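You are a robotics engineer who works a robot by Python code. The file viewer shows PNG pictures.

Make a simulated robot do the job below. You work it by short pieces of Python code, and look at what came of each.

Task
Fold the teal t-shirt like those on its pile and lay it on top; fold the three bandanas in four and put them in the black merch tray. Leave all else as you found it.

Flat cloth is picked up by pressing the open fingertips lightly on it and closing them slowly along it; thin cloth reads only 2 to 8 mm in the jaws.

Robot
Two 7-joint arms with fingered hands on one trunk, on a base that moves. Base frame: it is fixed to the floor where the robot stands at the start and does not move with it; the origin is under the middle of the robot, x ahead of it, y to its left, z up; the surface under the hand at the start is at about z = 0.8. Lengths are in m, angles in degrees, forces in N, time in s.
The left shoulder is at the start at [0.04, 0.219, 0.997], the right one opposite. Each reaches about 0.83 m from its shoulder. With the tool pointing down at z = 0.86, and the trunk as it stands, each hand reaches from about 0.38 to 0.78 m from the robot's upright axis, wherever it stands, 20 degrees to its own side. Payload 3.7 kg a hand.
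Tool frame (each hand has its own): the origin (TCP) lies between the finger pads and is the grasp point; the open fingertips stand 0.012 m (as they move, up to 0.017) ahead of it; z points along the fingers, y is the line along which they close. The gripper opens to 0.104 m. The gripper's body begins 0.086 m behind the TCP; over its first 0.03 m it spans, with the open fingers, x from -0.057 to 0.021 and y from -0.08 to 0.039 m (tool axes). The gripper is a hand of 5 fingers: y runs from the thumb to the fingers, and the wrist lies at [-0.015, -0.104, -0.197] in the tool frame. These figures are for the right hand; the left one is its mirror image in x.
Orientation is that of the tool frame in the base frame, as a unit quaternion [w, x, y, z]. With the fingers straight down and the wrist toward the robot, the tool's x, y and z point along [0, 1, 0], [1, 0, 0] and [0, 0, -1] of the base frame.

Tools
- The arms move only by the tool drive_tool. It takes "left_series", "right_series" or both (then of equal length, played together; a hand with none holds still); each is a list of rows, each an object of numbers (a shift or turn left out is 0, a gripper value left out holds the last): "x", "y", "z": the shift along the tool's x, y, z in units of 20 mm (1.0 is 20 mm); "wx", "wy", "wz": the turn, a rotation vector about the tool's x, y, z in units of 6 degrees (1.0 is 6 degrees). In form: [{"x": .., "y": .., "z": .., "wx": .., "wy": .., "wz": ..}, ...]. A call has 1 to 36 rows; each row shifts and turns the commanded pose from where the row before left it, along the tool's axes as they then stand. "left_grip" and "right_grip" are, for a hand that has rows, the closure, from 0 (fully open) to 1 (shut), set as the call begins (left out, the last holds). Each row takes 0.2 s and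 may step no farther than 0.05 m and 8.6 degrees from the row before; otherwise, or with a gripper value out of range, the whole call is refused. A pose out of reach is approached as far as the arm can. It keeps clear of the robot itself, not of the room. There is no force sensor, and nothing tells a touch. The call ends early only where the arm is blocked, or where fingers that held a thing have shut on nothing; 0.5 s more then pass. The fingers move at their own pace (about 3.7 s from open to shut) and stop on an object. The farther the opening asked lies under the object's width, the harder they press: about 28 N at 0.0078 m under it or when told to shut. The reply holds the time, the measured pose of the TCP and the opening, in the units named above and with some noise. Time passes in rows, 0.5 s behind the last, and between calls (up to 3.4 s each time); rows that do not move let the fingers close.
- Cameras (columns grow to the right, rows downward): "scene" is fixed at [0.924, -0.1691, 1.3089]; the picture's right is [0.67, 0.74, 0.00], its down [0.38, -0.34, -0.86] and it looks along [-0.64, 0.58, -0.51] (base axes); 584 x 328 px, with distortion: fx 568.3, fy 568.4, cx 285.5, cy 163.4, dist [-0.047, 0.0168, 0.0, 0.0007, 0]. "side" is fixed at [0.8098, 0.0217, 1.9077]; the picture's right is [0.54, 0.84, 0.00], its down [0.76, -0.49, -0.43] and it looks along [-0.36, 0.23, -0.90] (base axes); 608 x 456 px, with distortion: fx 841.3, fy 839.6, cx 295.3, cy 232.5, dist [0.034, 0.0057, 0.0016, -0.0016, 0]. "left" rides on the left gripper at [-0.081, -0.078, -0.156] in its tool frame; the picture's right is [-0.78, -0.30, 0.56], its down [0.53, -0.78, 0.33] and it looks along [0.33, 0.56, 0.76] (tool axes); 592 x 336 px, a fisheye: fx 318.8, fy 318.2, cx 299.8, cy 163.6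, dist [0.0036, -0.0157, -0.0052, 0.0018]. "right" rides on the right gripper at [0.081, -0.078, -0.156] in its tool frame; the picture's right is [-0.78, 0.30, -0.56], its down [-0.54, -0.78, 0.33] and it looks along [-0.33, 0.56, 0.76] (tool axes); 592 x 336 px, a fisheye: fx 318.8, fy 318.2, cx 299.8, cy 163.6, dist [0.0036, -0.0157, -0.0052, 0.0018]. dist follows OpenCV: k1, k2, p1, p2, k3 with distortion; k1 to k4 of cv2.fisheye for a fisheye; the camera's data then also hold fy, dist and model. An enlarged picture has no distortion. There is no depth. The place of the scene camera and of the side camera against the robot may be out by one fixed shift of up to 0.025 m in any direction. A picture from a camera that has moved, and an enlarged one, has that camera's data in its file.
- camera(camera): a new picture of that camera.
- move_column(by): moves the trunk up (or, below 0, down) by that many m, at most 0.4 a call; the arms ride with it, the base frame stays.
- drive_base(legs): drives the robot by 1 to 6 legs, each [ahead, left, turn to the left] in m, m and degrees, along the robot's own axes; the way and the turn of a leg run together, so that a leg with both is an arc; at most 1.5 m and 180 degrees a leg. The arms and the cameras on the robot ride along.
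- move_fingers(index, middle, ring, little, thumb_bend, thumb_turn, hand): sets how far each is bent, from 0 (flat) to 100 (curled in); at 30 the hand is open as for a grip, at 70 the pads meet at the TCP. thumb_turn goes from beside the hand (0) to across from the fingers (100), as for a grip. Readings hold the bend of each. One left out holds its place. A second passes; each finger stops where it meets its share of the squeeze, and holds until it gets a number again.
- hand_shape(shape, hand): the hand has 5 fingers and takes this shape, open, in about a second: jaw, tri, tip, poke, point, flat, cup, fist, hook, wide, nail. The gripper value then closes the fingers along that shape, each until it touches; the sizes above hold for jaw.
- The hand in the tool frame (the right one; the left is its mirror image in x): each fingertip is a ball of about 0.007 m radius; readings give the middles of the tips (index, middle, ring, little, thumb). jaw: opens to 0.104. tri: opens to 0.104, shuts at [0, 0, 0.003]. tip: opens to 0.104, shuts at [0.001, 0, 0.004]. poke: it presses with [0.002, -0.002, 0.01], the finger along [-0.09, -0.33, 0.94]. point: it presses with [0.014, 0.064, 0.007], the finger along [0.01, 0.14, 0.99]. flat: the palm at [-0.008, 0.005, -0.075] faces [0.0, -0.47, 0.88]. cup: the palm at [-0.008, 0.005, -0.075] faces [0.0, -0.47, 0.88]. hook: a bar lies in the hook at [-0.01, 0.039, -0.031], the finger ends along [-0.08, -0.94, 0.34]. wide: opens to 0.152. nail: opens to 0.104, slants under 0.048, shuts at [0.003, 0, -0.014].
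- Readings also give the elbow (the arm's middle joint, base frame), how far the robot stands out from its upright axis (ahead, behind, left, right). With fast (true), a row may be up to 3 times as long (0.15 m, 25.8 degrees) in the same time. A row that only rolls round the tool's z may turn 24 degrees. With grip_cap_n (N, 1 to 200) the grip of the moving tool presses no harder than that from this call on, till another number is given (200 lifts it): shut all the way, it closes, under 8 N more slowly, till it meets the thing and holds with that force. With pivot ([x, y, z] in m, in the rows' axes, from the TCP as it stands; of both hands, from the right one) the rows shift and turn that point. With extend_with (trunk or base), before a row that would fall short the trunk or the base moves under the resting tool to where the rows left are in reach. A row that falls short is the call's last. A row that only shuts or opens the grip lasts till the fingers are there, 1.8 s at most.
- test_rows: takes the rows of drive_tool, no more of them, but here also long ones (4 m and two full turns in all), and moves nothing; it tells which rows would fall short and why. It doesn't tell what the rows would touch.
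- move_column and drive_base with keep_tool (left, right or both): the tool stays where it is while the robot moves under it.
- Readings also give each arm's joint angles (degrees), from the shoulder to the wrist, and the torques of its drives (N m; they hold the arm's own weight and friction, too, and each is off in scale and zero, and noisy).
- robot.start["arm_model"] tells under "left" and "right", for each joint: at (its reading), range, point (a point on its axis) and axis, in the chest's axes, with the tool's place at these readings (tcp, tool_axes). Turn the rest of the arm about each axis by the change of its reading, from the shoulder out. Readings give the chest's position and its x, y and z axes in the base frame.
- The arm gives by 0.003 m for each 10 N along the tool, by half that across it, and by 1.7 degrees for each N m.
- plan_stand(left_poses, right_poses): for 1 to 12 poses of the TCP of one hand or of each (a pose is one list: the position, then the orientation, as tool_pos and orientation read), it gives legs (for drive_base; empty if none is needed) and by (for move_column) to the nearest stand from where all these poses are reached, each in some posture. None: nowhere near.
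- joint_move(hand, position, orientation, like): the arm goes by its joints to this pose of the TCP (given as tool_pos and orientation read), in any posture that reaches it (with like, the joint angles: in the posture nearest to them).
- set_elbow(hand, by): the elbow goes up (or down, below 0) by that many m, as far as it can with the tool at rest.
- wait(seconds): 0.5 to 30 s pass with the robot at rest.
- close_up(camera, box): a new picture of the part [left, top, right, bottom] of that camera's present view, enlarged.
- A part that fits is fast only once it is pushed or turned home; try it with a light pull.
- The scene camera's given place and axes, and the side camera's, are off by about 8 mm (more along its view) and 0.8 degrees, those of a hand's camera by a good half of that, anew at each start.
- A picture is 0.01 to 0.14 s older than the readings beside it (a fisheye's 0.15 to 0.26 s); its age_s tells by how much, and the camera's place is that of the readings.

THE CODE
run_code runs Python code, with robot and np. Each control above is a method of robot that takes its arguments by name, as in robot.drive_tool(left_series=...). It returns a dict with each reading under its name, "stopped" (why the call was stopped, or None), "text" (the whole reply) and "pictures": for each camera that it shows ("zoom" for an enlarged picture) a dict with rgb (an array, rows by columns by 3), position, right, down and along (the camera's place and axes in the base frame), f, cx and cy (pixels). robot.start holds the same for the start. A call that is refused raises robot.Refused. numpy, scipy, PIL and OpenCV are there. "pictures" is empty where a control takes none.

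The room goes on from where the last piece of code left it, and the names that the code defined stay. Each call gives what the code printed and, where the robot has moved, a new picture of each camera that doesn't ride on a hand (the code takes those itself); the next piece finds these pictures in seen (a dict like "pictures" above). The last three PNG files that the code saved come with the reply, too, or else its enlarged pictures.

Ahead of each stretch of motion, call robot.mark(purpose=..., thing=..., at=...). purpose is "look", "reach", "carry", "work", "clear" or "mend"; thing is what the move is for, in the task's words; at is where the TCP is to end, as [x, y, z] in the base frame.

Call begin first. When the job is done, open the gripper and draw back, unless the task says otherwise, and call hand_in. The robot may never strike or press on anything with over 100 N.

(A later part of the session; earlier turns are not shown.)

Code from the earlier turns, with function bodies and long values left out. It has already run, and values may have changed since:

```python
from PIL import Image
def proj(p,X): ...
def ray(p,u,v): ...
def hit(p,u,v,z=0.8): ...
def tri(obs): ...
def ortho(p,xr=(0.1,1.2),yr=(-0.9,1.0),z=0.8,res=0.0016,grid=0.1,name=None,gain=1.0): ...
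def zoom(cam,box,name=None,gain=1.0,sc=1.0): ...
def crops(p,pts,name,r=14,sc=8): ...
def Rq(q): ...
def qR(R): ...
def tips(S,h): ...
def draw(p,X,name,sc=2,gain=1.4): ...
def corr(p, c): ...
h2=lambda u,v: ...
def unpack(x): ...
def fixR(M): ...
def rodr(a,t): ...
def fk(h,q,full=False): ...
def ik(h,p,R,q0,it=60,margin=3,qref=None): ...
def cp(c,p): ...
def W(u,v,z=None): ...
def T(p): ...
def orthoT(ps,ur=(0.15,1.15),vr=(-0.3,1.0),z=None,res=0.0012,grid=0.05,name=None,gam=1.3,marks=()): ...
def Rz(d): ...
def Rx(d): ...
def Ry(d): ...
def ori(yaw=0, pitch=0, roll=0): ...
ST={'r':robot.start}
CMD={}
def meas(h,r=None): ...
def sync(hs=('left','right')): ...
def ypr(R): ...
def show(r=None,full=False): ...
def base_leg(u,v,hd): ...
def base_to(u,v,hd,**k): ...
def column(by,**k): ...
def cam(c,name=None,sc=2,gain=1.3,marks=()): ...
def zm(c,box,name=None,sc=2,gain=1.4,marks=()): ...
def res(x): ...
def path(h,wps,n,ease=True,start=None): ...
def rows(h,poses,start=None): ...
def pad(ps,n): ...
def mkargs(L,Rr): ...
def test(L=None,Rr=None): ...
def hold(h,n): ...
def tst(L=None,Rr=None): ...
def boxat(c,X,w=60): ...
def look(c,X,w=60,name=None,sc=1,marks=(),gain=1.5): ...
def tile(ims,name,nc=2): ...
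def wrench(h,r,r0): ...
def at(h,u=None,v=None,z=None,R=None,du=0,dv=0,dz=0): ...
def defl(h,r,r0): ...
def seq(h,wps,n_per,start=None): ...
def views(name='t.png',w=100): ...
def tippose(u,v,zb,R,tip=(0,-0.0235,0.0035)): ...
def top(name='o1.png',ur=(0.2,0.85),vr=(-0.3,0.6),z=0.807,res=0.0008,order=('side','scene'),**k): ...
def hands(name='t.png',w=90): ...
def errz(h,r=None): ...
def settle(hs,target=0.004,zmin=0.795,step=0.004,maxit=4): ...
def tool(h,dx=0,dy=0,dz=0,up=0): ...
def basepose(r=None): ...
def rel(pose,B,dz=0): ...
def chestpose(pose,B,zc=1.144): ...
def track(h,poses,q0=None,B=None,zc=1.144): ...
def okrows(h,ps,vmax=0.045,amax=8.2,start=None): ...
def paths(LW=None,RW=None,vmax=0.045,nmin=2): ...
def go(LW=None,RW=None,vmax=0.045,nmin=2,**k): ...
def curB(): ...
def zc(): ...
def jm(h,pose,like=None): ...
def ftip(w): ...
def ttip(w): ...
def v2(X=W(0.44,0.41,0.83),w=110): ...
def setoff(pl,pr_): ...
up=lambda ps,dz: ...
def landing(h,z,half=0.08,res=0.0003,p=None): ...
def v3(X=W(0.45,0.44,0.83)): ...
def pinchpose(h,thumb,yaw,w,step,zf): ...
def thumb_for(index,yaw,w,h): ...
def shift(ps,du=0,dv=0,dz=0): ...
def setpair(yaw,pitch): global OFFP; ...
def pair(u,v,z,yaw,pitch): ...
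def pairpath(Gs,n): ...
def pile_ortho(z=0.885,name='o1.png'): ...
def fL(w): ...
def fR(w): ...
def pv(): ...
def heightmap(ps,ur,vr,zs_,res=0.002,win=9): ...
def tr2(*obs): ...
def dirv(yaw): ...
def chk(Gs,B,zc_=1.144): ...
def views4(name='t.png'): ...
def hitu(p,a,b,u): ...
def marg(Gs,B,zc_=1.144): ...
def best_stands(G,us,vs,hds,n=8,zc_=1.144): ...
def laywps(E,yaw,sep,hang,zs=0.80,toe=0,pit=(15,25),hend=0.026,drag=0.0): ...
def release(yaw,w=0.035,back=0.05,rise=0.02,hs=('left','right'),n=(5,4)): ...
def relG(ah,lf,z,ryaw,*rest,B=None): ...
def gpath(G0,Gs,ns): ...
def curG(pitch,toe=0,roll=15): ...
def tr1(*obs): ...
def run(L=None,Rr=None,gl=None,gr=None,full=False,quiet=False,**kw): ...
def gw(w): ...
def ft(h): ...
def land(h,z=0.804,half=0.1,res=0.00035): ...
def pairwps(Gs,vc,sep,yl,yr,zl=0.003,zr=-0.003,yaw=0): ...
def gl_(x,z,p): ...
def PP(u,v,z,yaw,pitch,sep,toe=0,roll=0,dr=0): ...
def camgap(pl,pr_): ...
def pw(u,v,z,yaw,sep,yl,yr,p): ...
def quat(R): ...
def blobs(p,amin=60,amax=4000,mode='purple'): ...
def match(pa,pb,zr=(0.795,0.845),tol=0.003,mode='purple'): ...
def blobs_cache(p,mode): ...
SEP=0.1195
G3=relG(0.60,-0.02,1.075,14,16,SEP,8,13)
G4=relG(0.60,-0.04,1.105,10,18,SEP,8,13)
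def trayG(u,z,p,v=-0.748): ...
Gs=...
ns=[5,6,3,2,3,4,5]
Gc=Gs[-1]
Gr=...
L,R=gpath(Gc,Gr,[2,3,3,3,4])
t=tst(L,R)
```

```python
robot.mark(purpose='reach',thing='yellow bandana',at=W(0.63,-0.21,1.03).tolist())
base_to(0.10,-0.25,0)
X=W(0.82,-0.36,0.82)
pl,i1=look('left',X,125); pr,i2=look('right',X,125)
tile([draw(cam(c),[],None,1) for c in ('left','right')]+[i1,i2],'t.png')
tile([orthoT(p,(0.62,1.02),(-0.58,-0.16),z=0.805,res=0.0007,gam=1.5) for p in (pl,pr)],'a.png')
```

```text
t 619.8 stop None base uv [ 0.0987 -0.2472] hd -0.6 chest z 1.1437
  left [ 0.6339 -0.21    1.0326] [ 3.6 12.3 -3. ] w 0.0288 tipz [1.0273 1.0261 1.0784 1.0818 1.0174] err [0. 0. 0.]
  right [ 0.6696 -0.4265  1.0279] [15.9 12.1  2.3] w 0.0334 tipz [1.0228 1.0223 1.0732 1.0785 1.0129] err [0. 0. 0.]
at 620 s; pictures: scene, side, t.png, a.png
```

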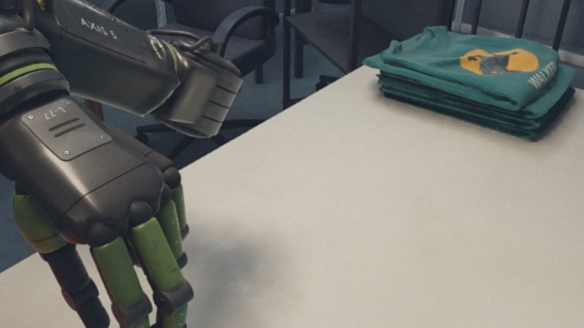

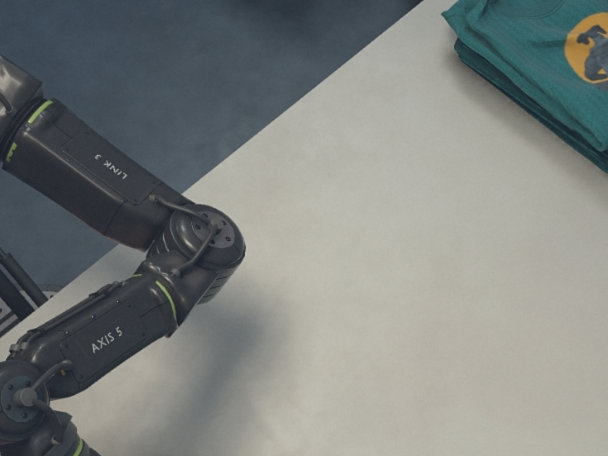

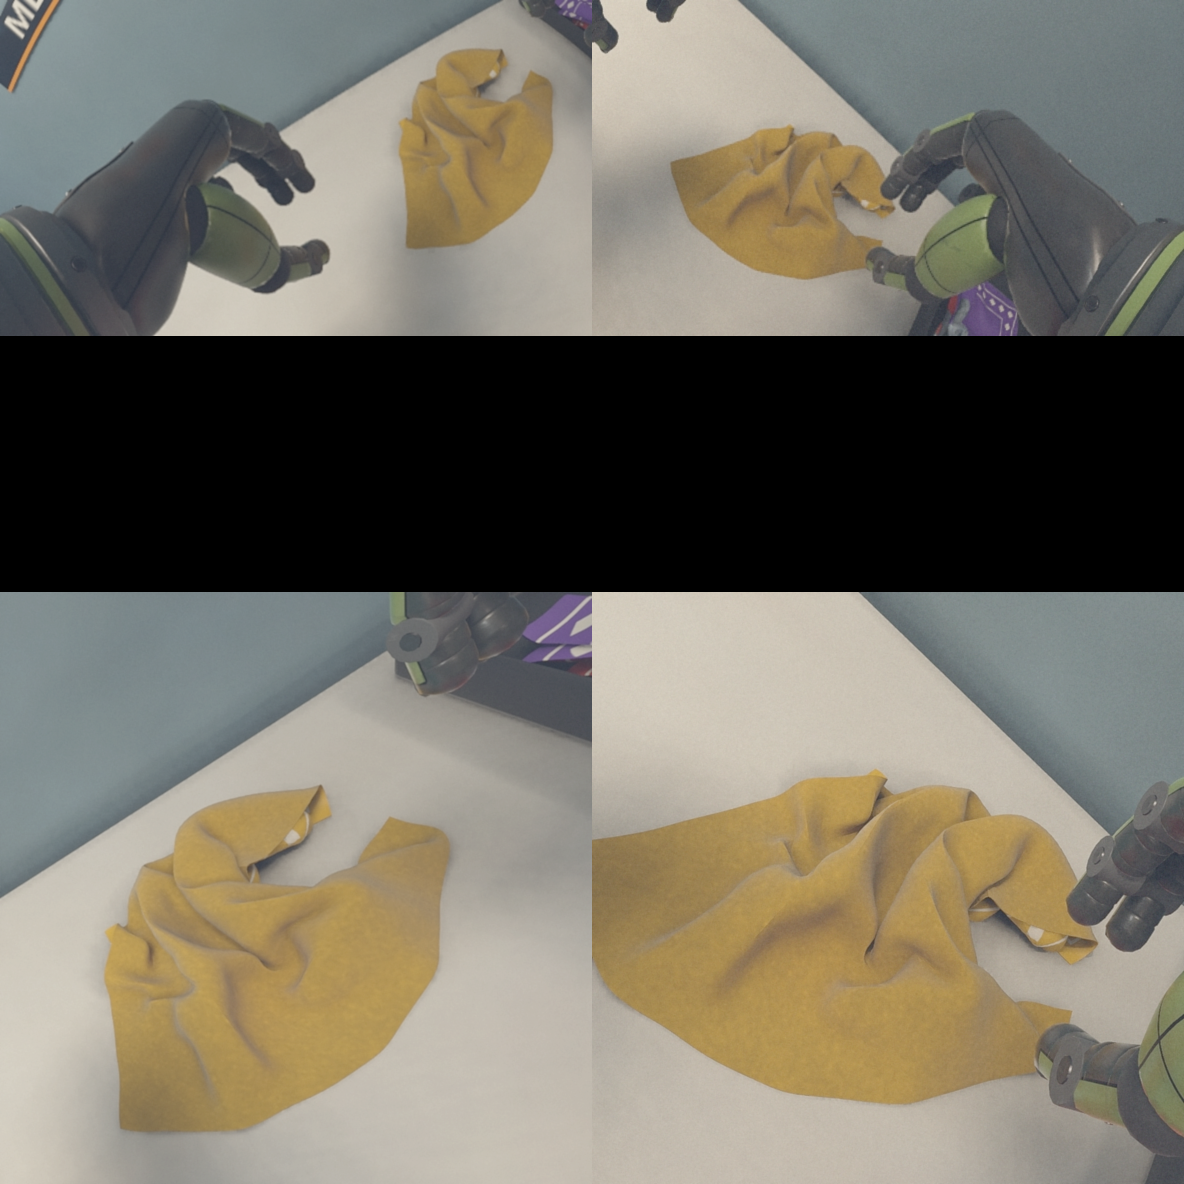

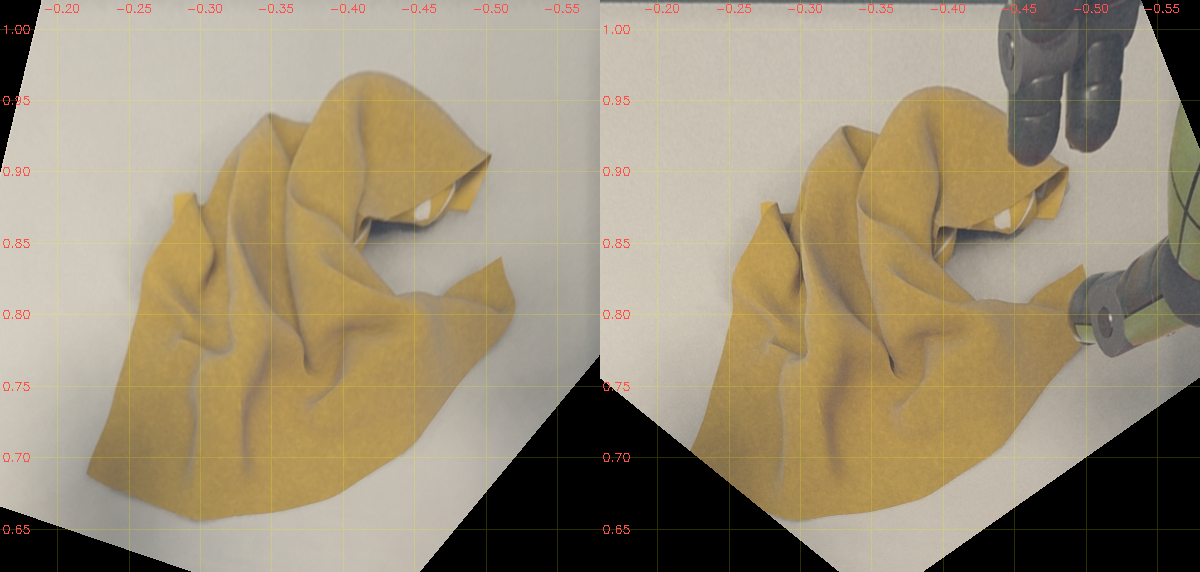

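```python
X=W(0.80,-0.48,0.81)
pl,i1=look('left',X,40); pr,i2=look('right',X,55)
X=W(0.70,-0.25,0.805)
pl2,i3=look('left',X,60); pr2,i4=look('right',X,55)
tile([i1,i2,i3,i4],'t.png')
tile([orthoT(p,(0.70,0.88),(-0.56,-0.38),z=0.805,res=0.0003,grid=0.02,gam=1.3) for p in (pl,pr)],'a.png')
```

```text
at 620 s; pictures: t.png, a.png
```

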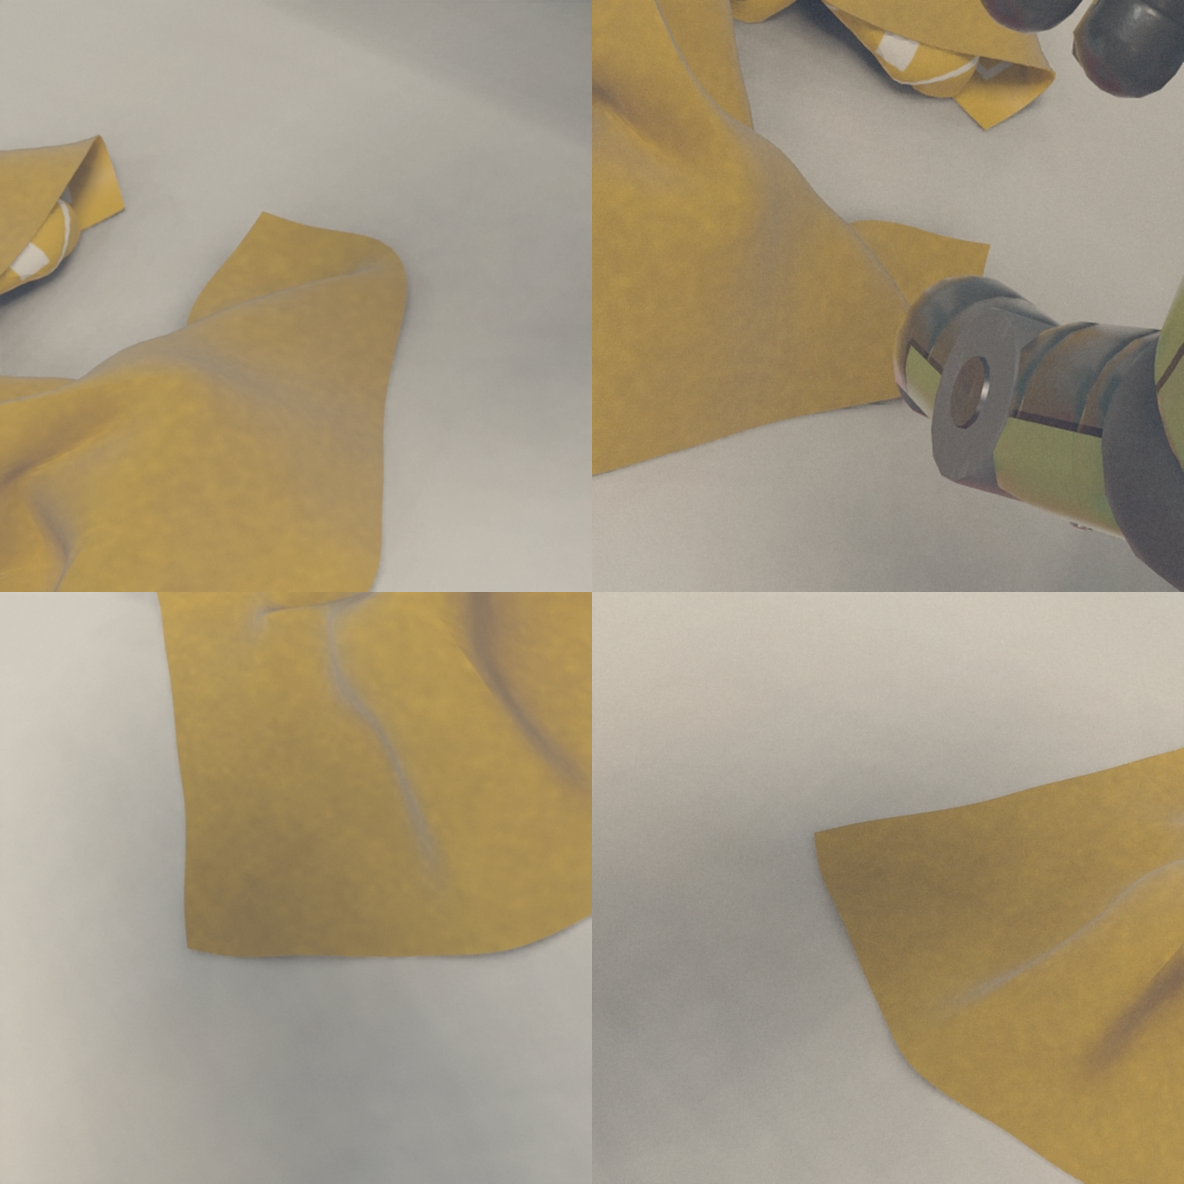

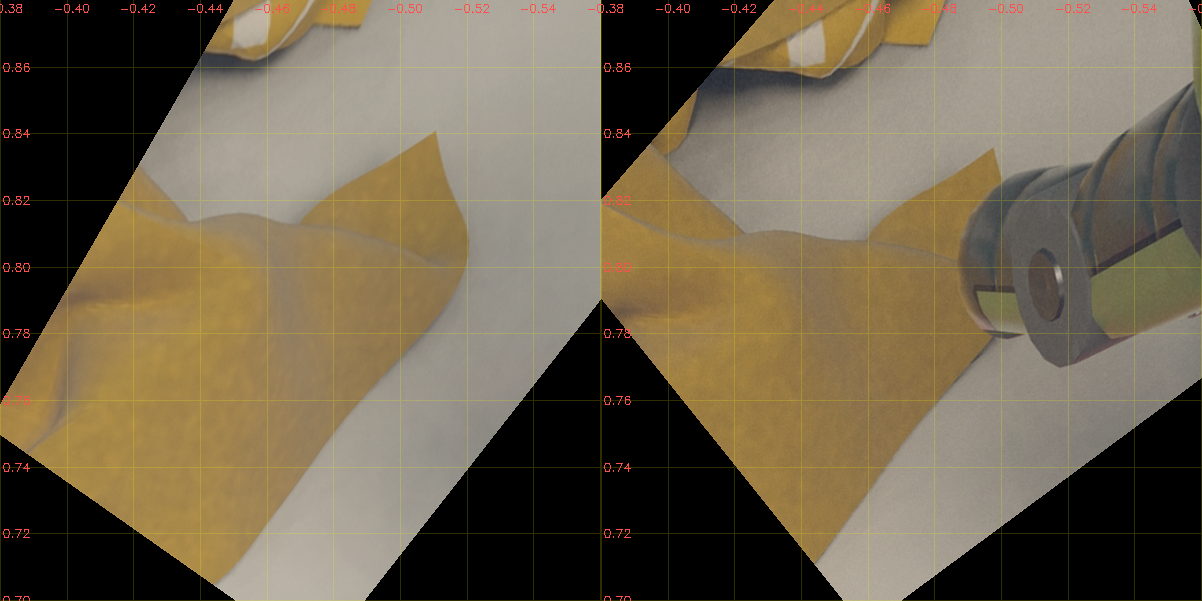

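```python
robot.mark(purpose='reach',thing='yellow bandana',at=W(0.72,-0.262,0.8145).tolist())
go([(W(0.70,-0.25,0.92),ori(-15,4)),(W(0.72,-0.262,0.85),ori(-22,0))],[(W(0.66,-0.47,1.0),ori(20,10))],gl=gw(0.052),gr=gw(0.052))
Image.fromarray(land('left',half=0.09,res=0.0003)).save('a.png')
```

```text
t 621.9 stop None base uv [ 0.0987 -0.2472] hd -0.6 chest z 1.143
  left [ 0.72   -0.2628  0.8494] [-22.   -0.2  -0.1] w 0.0506 tipz [0.8385 0.8375 0.8993 0.9036 0.8396] err [-0.  -0.8 -0.6]
  right [ 0.6607 -0.4708  0.9994] [19.8 10.  -0.1] w 0.0522 tipz [0.995  0.9947 1.0464 1.0523 0.9834] err [ 0.7 -0.8 -0.6]
at 622 s; pictures: scene, side, a.png
```

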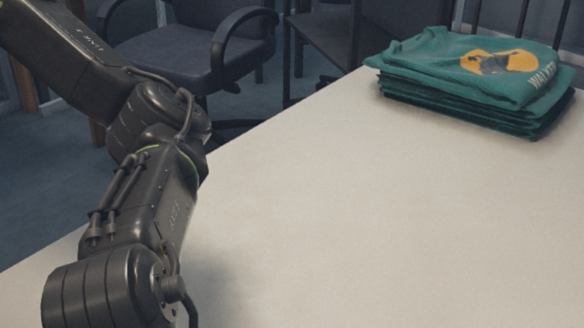

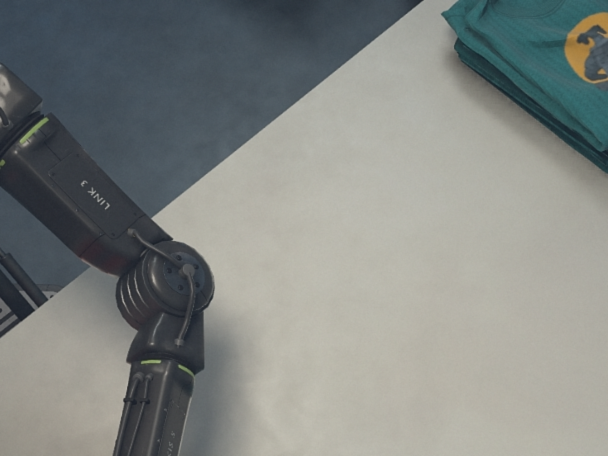

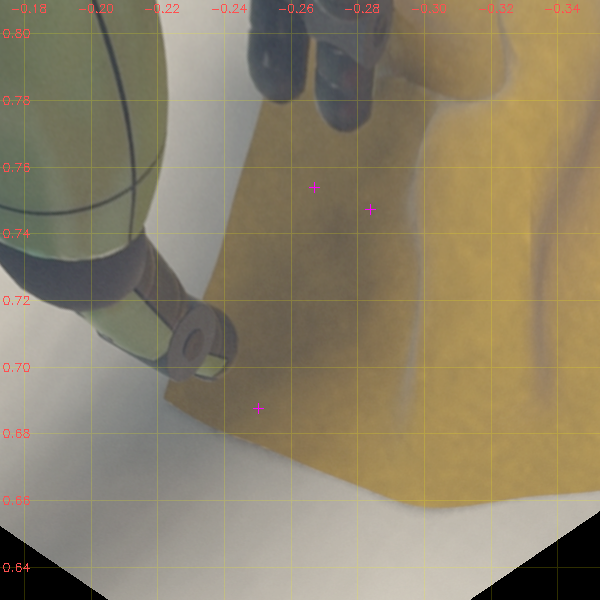

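```python
r0=ST['r']
run(path('left',[at('left',du=0.001,dv=-0.002,z=0.83),at('left',du=0.001,dv=-0.002,z=0.8135)],4),quiet=True)
settle(['left']); print(wrench('left',ST['r'],r0))
p,i1=look('left',CMD['left'][0],90)
robot.mark(purpose='work',thing='yellow bandana',at=CMD['left'][0].tolist())
run(hold('left',10),gl=1,grip_cap_n=15,quiet=True); ft('left')
p,i2=look('left',CMD['left'][0],90); tile([i1,i2],'t.png')
```

```text
t 623.0 stop None base uv [ 0.0987 -0.2472] hd -0.6 chest z 1.1426
  left [ 0.722  -0.2661  0.8185] [-22.    0.3  -0.1] w 0.0511 tipz [0.8075 0.807  0.8683 0.8726 0.8084] err [ 1.  -2.1  5. ]
  right [ 0.6598 -0.4709  0.9997] [19.8 10.1 -0.1] w 0.0522 tipz [0.9954 0.9951 1.0467 1.0525 0.9836] err [-0.2 -0.9 -0.3]
[-0.9  1.5  8.8]
left index [-0.011   0.0011  0.0033] thumb [ 0.0002 -0.0108  0.004 ] w 0.0
at 627 s; pictures: scene, side, t.png
```

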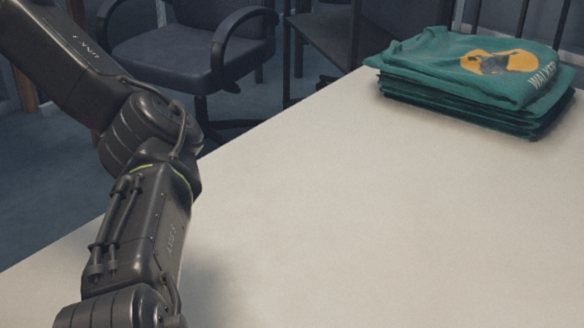

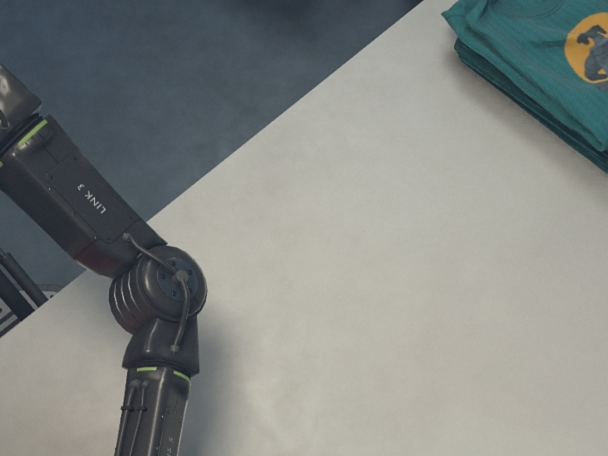

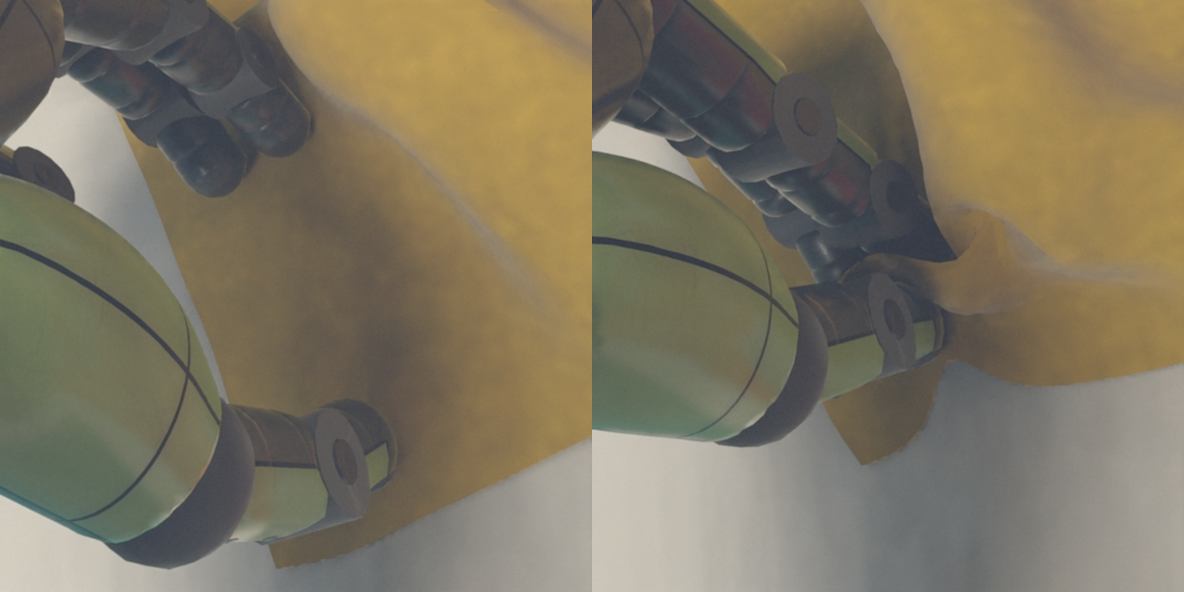

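```python
wp=[(W(0.712,-0.24,0.848),ori(-22,3)),(W(0.665,-0.10,0.86),ori(-26,5)),(W(0.635,0.03,0.86),ori(-28,5))]
robot.mark(purpose='work',thing='yellow bandana',at=wp[-1][0].tolist())
go(wp,[(W(0.62,-0.36,0.96),ori(20,8))],vmax=0.035); ft('left')
X=W(0.72,-0.2,0.81)
pl,i1=look('left',X,110); pr,i2=look('right',X,125)
tile([draw(cam(c),[],None,1) for c in ('left','right')]+[i1,i2],'t.png')
tile([orthoT(p,(0.55,0.97),(-0.38,0.04),z=0.805,res=0.0007,gam=1.3) for p in (pl,pr)],'a.png')
```

```text
t 631.4 stop None base uv [ 0.0987 -0.2472] hd -0.6 chest z 1.1446
  left [0.6355 0.0298 0.8595] [-27.9   5.2   0. ] w 0.0 tipz [0.8486 0.8473 0.9178 0.9215 0.8475] err [ 0.5 -0.2 -0.5]
  right [ 0.6211 -0.361   0.9594] [19.7  8.1 -0.1] w 0.0522 tipz [0.954  0.9537 1.007  1.0128 0.9445] err [ 1.1 -1.  -0.6]
left index [-0.0095  0.0004  0.0039] thumb [ 0.0002 -0.0108  0.004 ] w 0.0
at 632 s; pictures: scene, side, t.png, a.png
```

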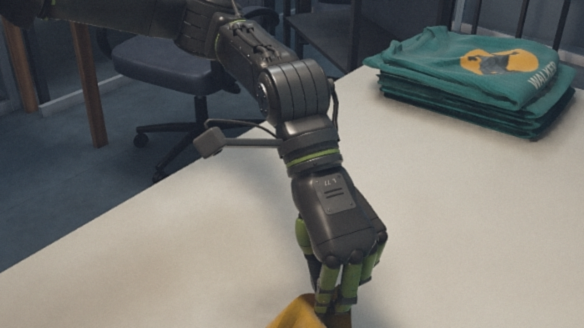

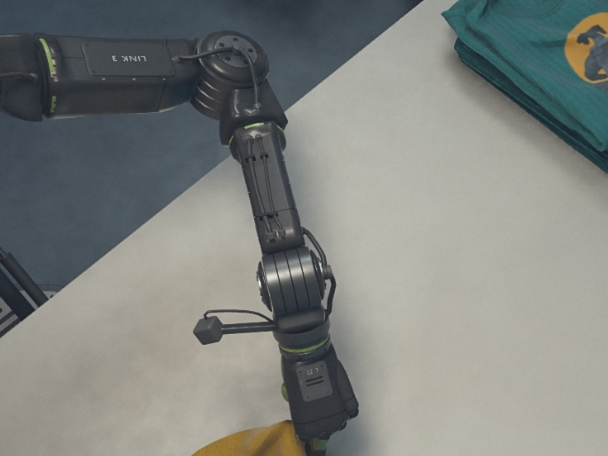

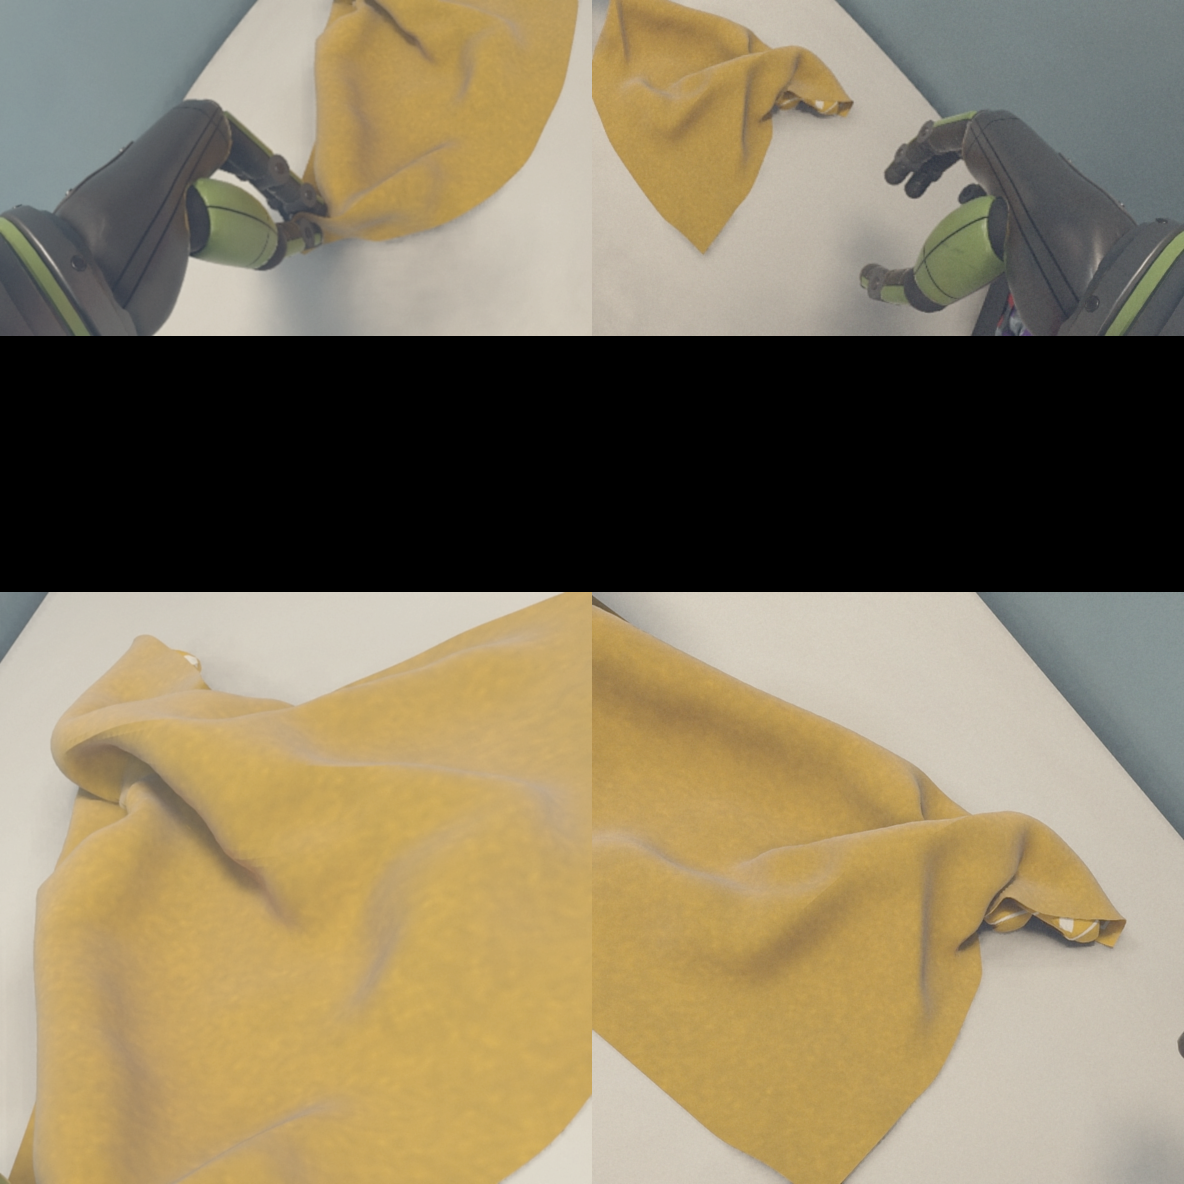

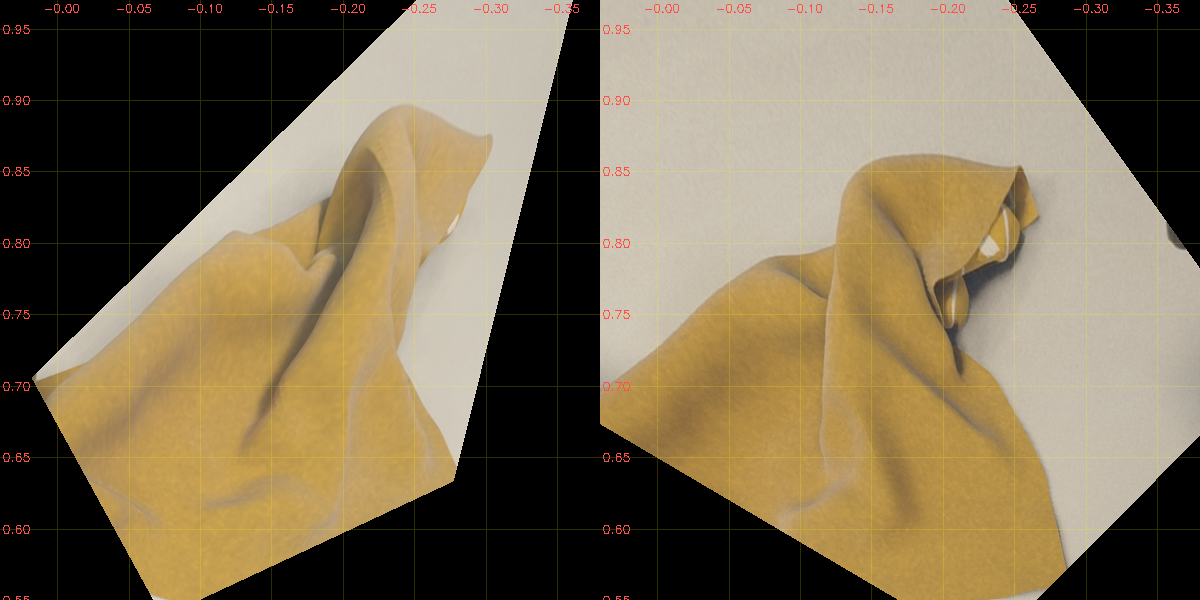

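```python
pr=cam('right'); tipP=T(hit(pr,704-592,254,0.804)); print(tipP)
c_=tipP[:2]+0.013*dirv(12)+0.032*dirv(102)+0.033*dirv(20); print(c_)
robot.mark(purpose='reach',thing='yellow bandana',at=W(*c_,0.807).tolist())
go(None,[(W(c_[0],c_[1]-0.02,0.89),ori(20,3)),(W(*c_,0.845),ori(20,0))])
Image.fromarray(land('right',half=0.09,res=0.0003)).save('a.png')
```

```text
[ 0.5613 -0.2884  0.804 ]
[ 0.5984 -0.2431]
t 633.1 stop None base uv [ 0.0987 -0.2472] hd -0.6 chest z 1.1432
  left [0.6357 0.0296 0.8597] [-27.9   5.2   0. ] w 0.0 tipz [0.8488 0.8475 0.918  0.9217 0.8477] err [ 0.7 -0.4 -0.3]
  right [ 0.5989 -0.2428  0.8441] [19.7  0.1 -0.1] w 0.0522 tipz [0.8341 0.8345 0.8932 0.8992 0.834 ] err [ 0.5  0.3 -0.9]
at 633 s; pictures: scene, side, a.png
```

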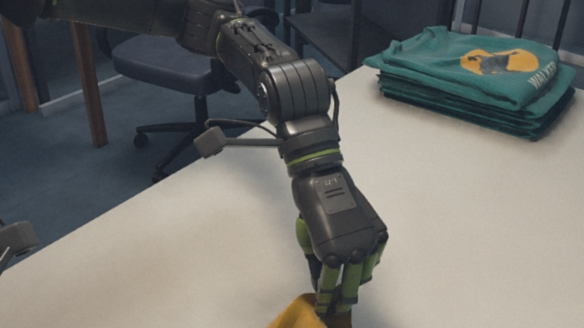

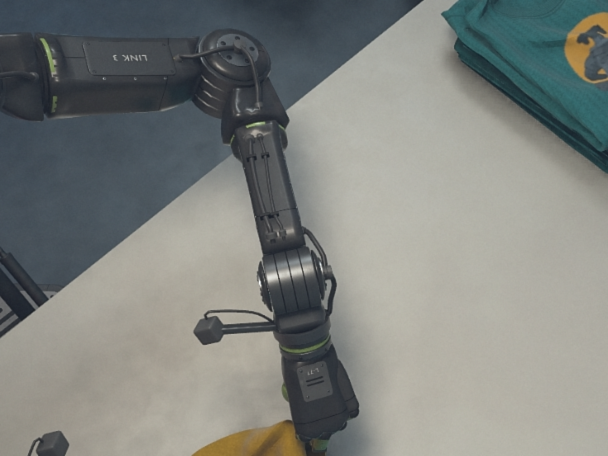

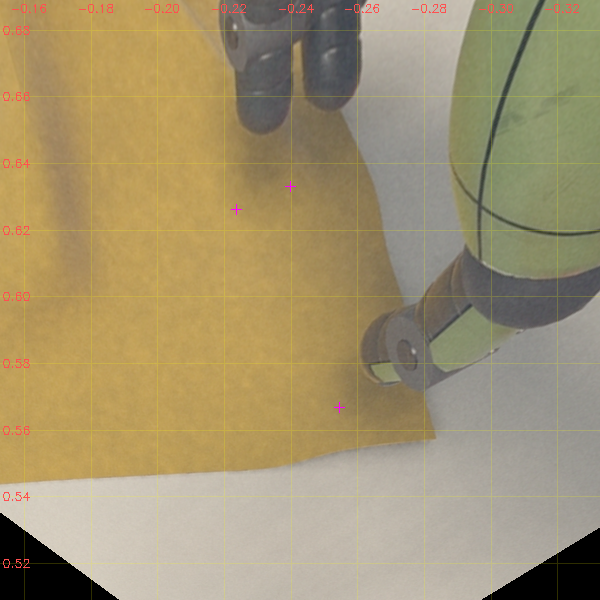

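```python
r0=ST['r']
run(None,path('right',[at('right',dv=0.001,z=0.825),at('right',dv=0.001,z=0.807)],4),quiet=True)
settle(['right']); print(wrench('right',ST['r'],r0))
p,i1=look('right',CMD['right'][0],90)
robot.mark(purpose='work',thing='yellow bandana',at=CMD['right'][0].tolist())
run(None,hold('right',10),gr=1,grip_cap_n=15,quiet=True); ft('right')
p,i2=look('right',CMD['right'][0],90); tile([i1,i2],'t.png')
```

```text
t 634.4 stop None base uv [ 0.0987 -0.2472] hd -0.6 chest z 1.1433
  left [0.6352 0.0296 0.8597] [-27.9   5.2   0. ] w 0.0 tipz [0.8488 0.8475 0.918  0.9217 0.8477] err [ 0.2 -0.4 -0.3]
  right [ 0.5998 -0.2418  0.8111] [19.7  0.1  0.1] w 0.0527 tipz [0.8012 0.8015 0.8602 0.8661 0.8017] err [1.4 0.3 4.1]
[1.8 1.4 5.8]
right index [ 0.0083 -0.0005  0.0031] thumb [-0.001  -0.0129  0.0026] w 0.0
at 639 s; pictures: scene, side, t.png
```

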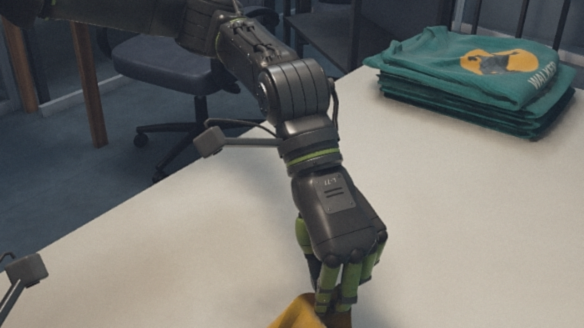

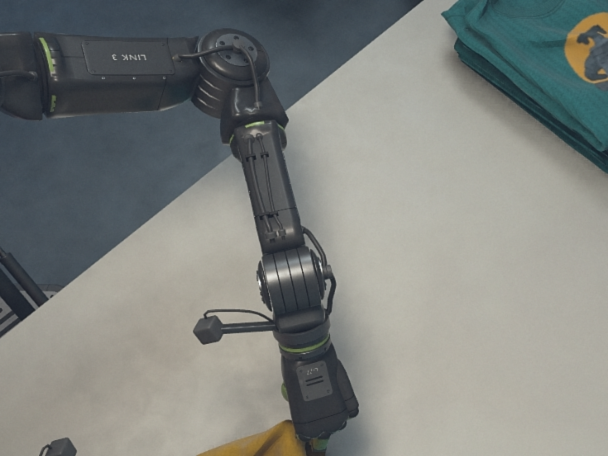

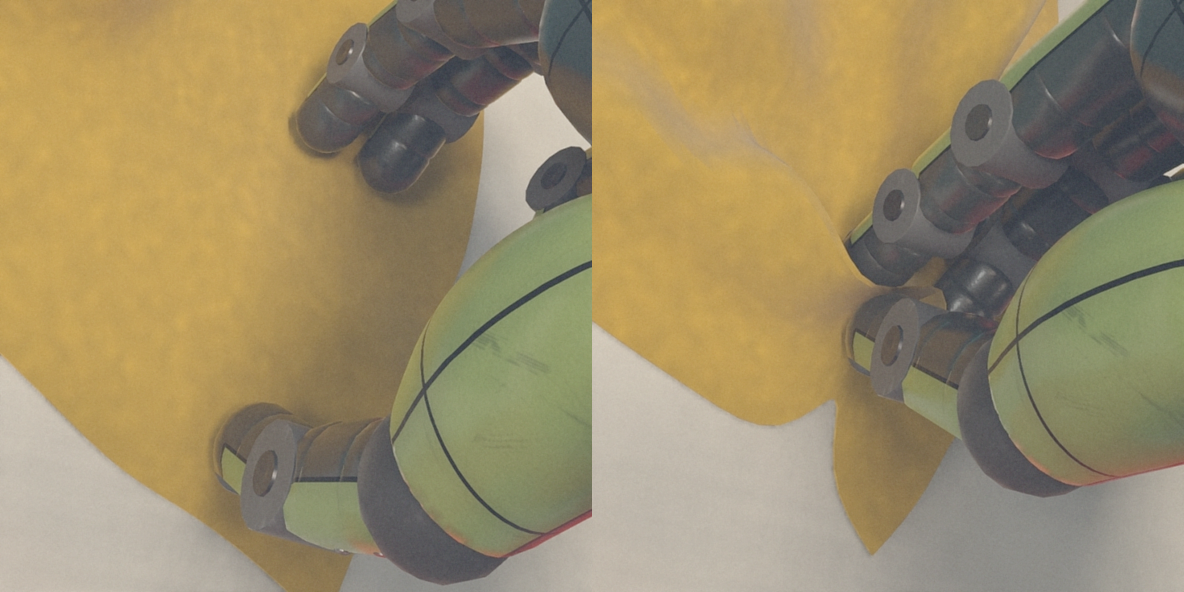

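```python
ws=[pw(0.62,-0.105,0.885,-7,0.285,-18,24,5),pw(0.64,-0.12,1.05,-4,0.30,-16,18,18),pw(0.64,-0.13,1.225,0,0.31,-14,12,30)]
L=seq('left',[w[0] for w in ws],[4,5,6]); R=seq('right',[w[1] for w in ws],[4,5,6])
print(okrows('left',L),okrows('right',R),[round(float(np.linalg.norm(a[0]-b[0])),3) for a,b in zip(L,R)]); t=tst(L,R)
if 'short' not in t['text']:
    robot.mark(purpose='work',thing='yellow bandana',at=L[-1][0].tolist())
    run(L,R,full=True); ft('left'); ft('right'); views4('t.png')
```

```text
True True [0.281, 0.282, 0.284, 0.285, 0.287, 0.29, 0.294, 0.297, 0.3, 0.302, 0.304, 0.306, 0.308, 0.309, 0.31]
['every row is in reach']
t 642.8 stop None base uv [ 0.0987 -0.2472] hd -0.6 chest z 1.1439
  left [0.6393 0.0242 1.2279] [-13.7  30.2  -0.1] w 0.0 tipz [1.2186 1.2176 1.2757 1.2783 1.212 ] err [-0.7 -0.8 -0.1]
    q [81.0, 58.1, -34.8, 108.6, 65.5, -78.0, 27.2] tau [11.7, 1.18, 5.26, -0.86, -0.62, 0.89, -0.06] bend [70.0, 70.0, 100.0, 100.0, 70.0, 100.0] elb [0.3232 0.2325 1.1329]
  right [ 0.6412 -0.2863  1.2216] [11.9 29.9  0.1] w 0.0 tipz [1.2117 1.2106 1.2697 1.2723 1.2061] err [ 1.2 -1.3 -0.4]
    q [82.3, 13.4, -38.7, 107.5, 30.0, -102.4, 41.5] tau [17.43, -0.01, 4.34, -0.61, -0.51, 1.19, -0.1] bend [71.0, 73.0, 100.0, 100.0, 66.0, 100.0] elb [ 0.4498 -0.5316  1.1179]
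left index [-0.0109 -0.0001  0.0026] thumb [ 0.0002 -0.0108  0.004 ] w 0.0
right index [ 0.0083 -0.0005  0.0031] thumb [-0.0002 -0.012   0.0029] w 0.0
at 643 s; pictures: scene, side, t.png
```

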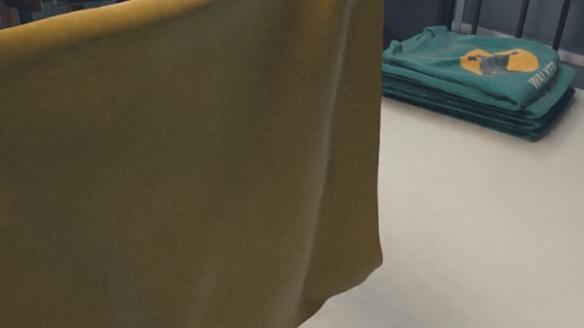

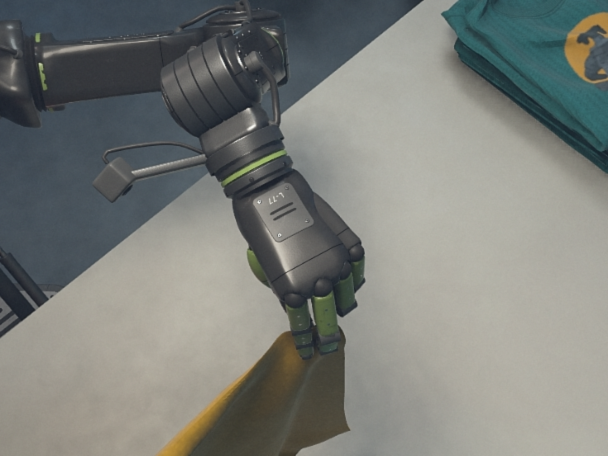

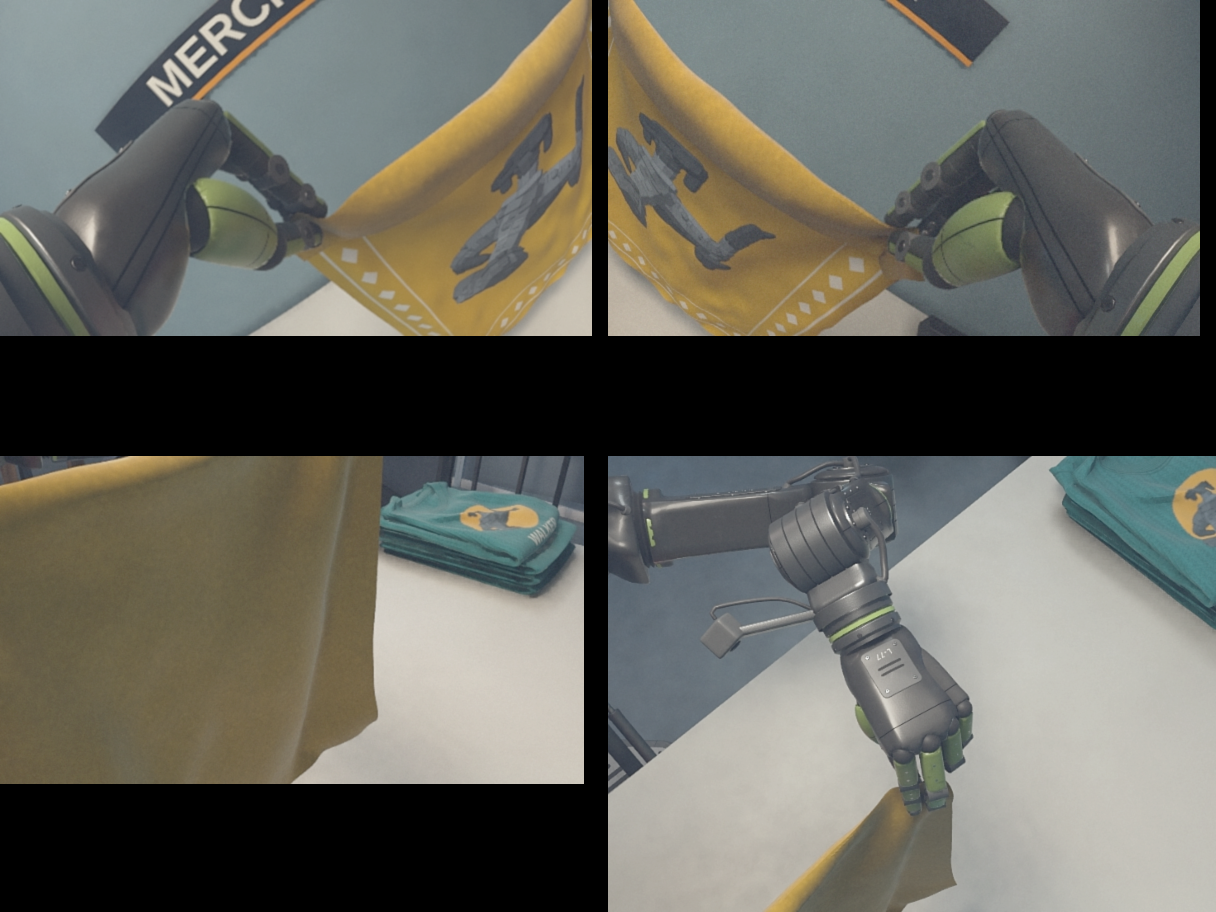

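```python
for ub in (-0.06,-0.09,-0.12,-0.15):
    print(ub,[round(float(marg([(u,0.13,z,0,p,0.31,13,0)],(ub,0.13,0)))) for u,z,p in [(0.26,1.2,10),(0.26,1.2,25),(0.26,1.2,40),(0.28,1.15,10),(0.28,1.15,25),(0.33,1.12,15),(0.5,0.96,10),(0.65,0.83,0),(0.65,0.83,15),(0.65,0.83,25),(0.70,0.85,25)]])
X=W(0.64,-0.13,0.88); pl,i1=look('left',X,110); pr,i2=look('right',X,110); tile([i1,i2],'t.png')
```

```text
-0.06 [9, -10, -83, 4, -48, 4, 36, 38, 48, 51, 43]
-0.09 [10, 2, -65, 9, -22, 10, 43, -3, 41, 45, 27]
-0.12 [12, 6, -41, 14, 2, 15, 48, -45, 22, 38, -21]
-0.15 [14, 10, -12, 18, 7, 21, 51, -82, -33, -3, -54]
at 646 s; pictures: t.png
```

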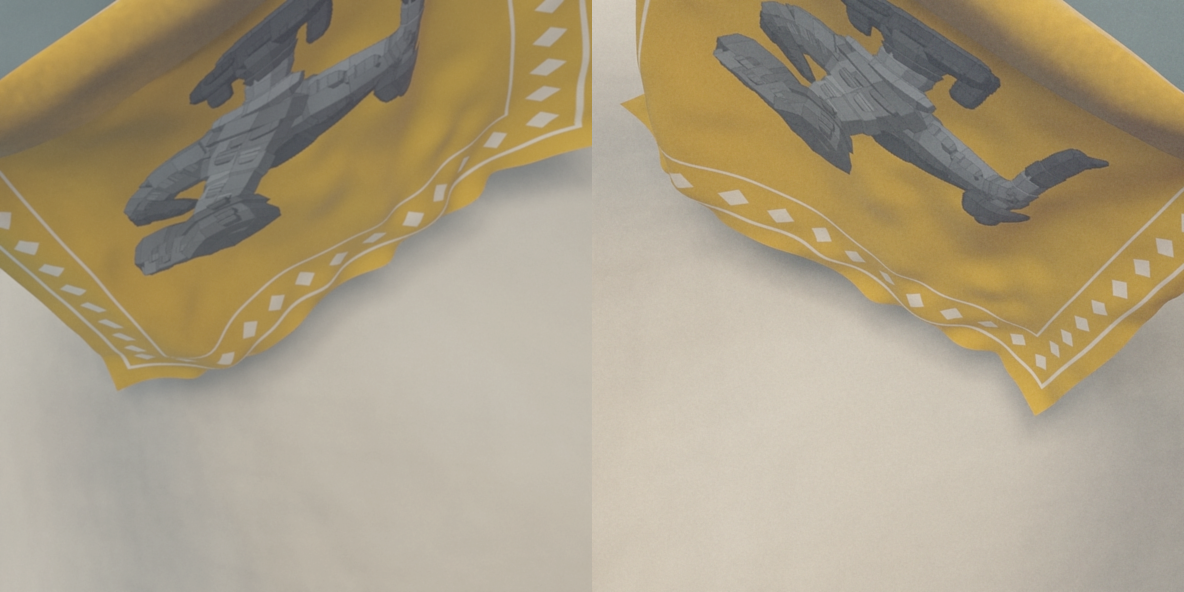

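```python
robot.mark(purpose='carry',thing='yellow bandana',at=W(0.45,0.40,1.228).tolist())
base_to(-0.09,0.08,0); ft('left'); ft('right')
Gs=[(0.30,0.14,1.21,12),(0.255,0.13,1.175,8),(0.275,0.13,1.145,8),(0.345,0.13,1.115,10),(0.50,0.13,0.975,12),(0.63,0.13,0.865,14),(0.675,0.13,0.832,16)]; ns=[6,3,2,3,7,6,3]
ws=[pw(u,v,z,0,0.312,-13,12,p) for u,v,z,p in Gs]
L=seq('left',[w[0] for w in ws],ns); R=seq('right',[w[1] for w in ws],ns)
print(okrows('left',L),okrows('right',R),max(round(float(np.linalg.norm(a[0]-b[0])),3) for a,b in zip(L,R))); t=tst(L,R)
```

```text
t 648.8 stop None base uv [-0.089   0.0784] hd -0.1 chest z 1.1437
  left [0.4458 0.3549 1.2274] [-13.4  30.3  -0.1] w 0.0 tipz [1.2181 1.2171 1.2752 1.2777 1.2115] err [0. 0. 0.]
  right [0.449  0.0442 1.2212] [12.4 30.  -0.1] w 0.0 tipz [1.2113 1.2102 1.2692 1.2719 1.2057] err [0. 0. 0.]
left index [-0.0109 -0.0001  0.0026] thumb [ 0.0002 -0.0108  0.004 ] w 0.0
right index [ 0.0083 -0.0005  0.0031] thumb [-0.0002 -0.012   0.0029] w 0.0
True True 0.312
['every row is in reach']
at 649 s; pictures: scene, side
```

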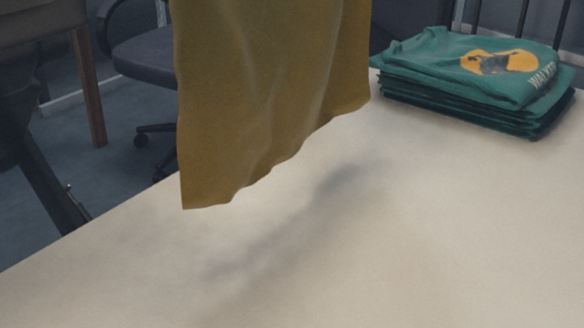

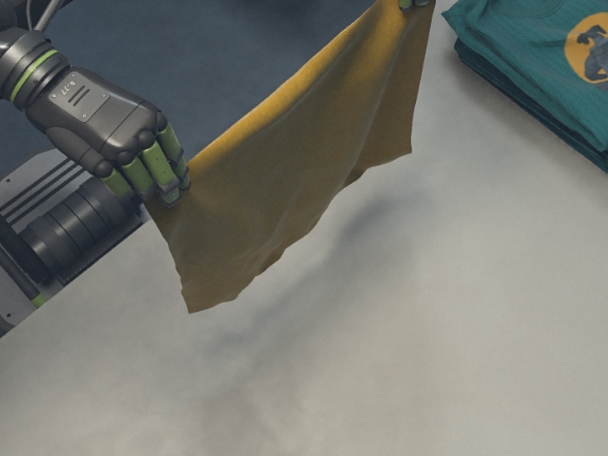

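```python
ps=cam('scene'); pd=cam('side')
tile([draw(ps,[],None,2,1.6),draw(pd,[],None,2,1.6)],'t.png',nc=1)
print(tr1((ps,183,209),(pd,190,313)),tr1((ps,370,100),(pd,411,152)),tr1((ps,228,203),(pd,235,299)))
```

```text
(array([0.432, 0.025, 0.894]), [0.0003, 0.0003]) (array([0.471, 0.388, 0.914]), [0.0006, 0.0006]) (array([0.453, 0.08 , 0.881]), [0.0001, 0.0001])
at 650 s; pictures: t.png
```

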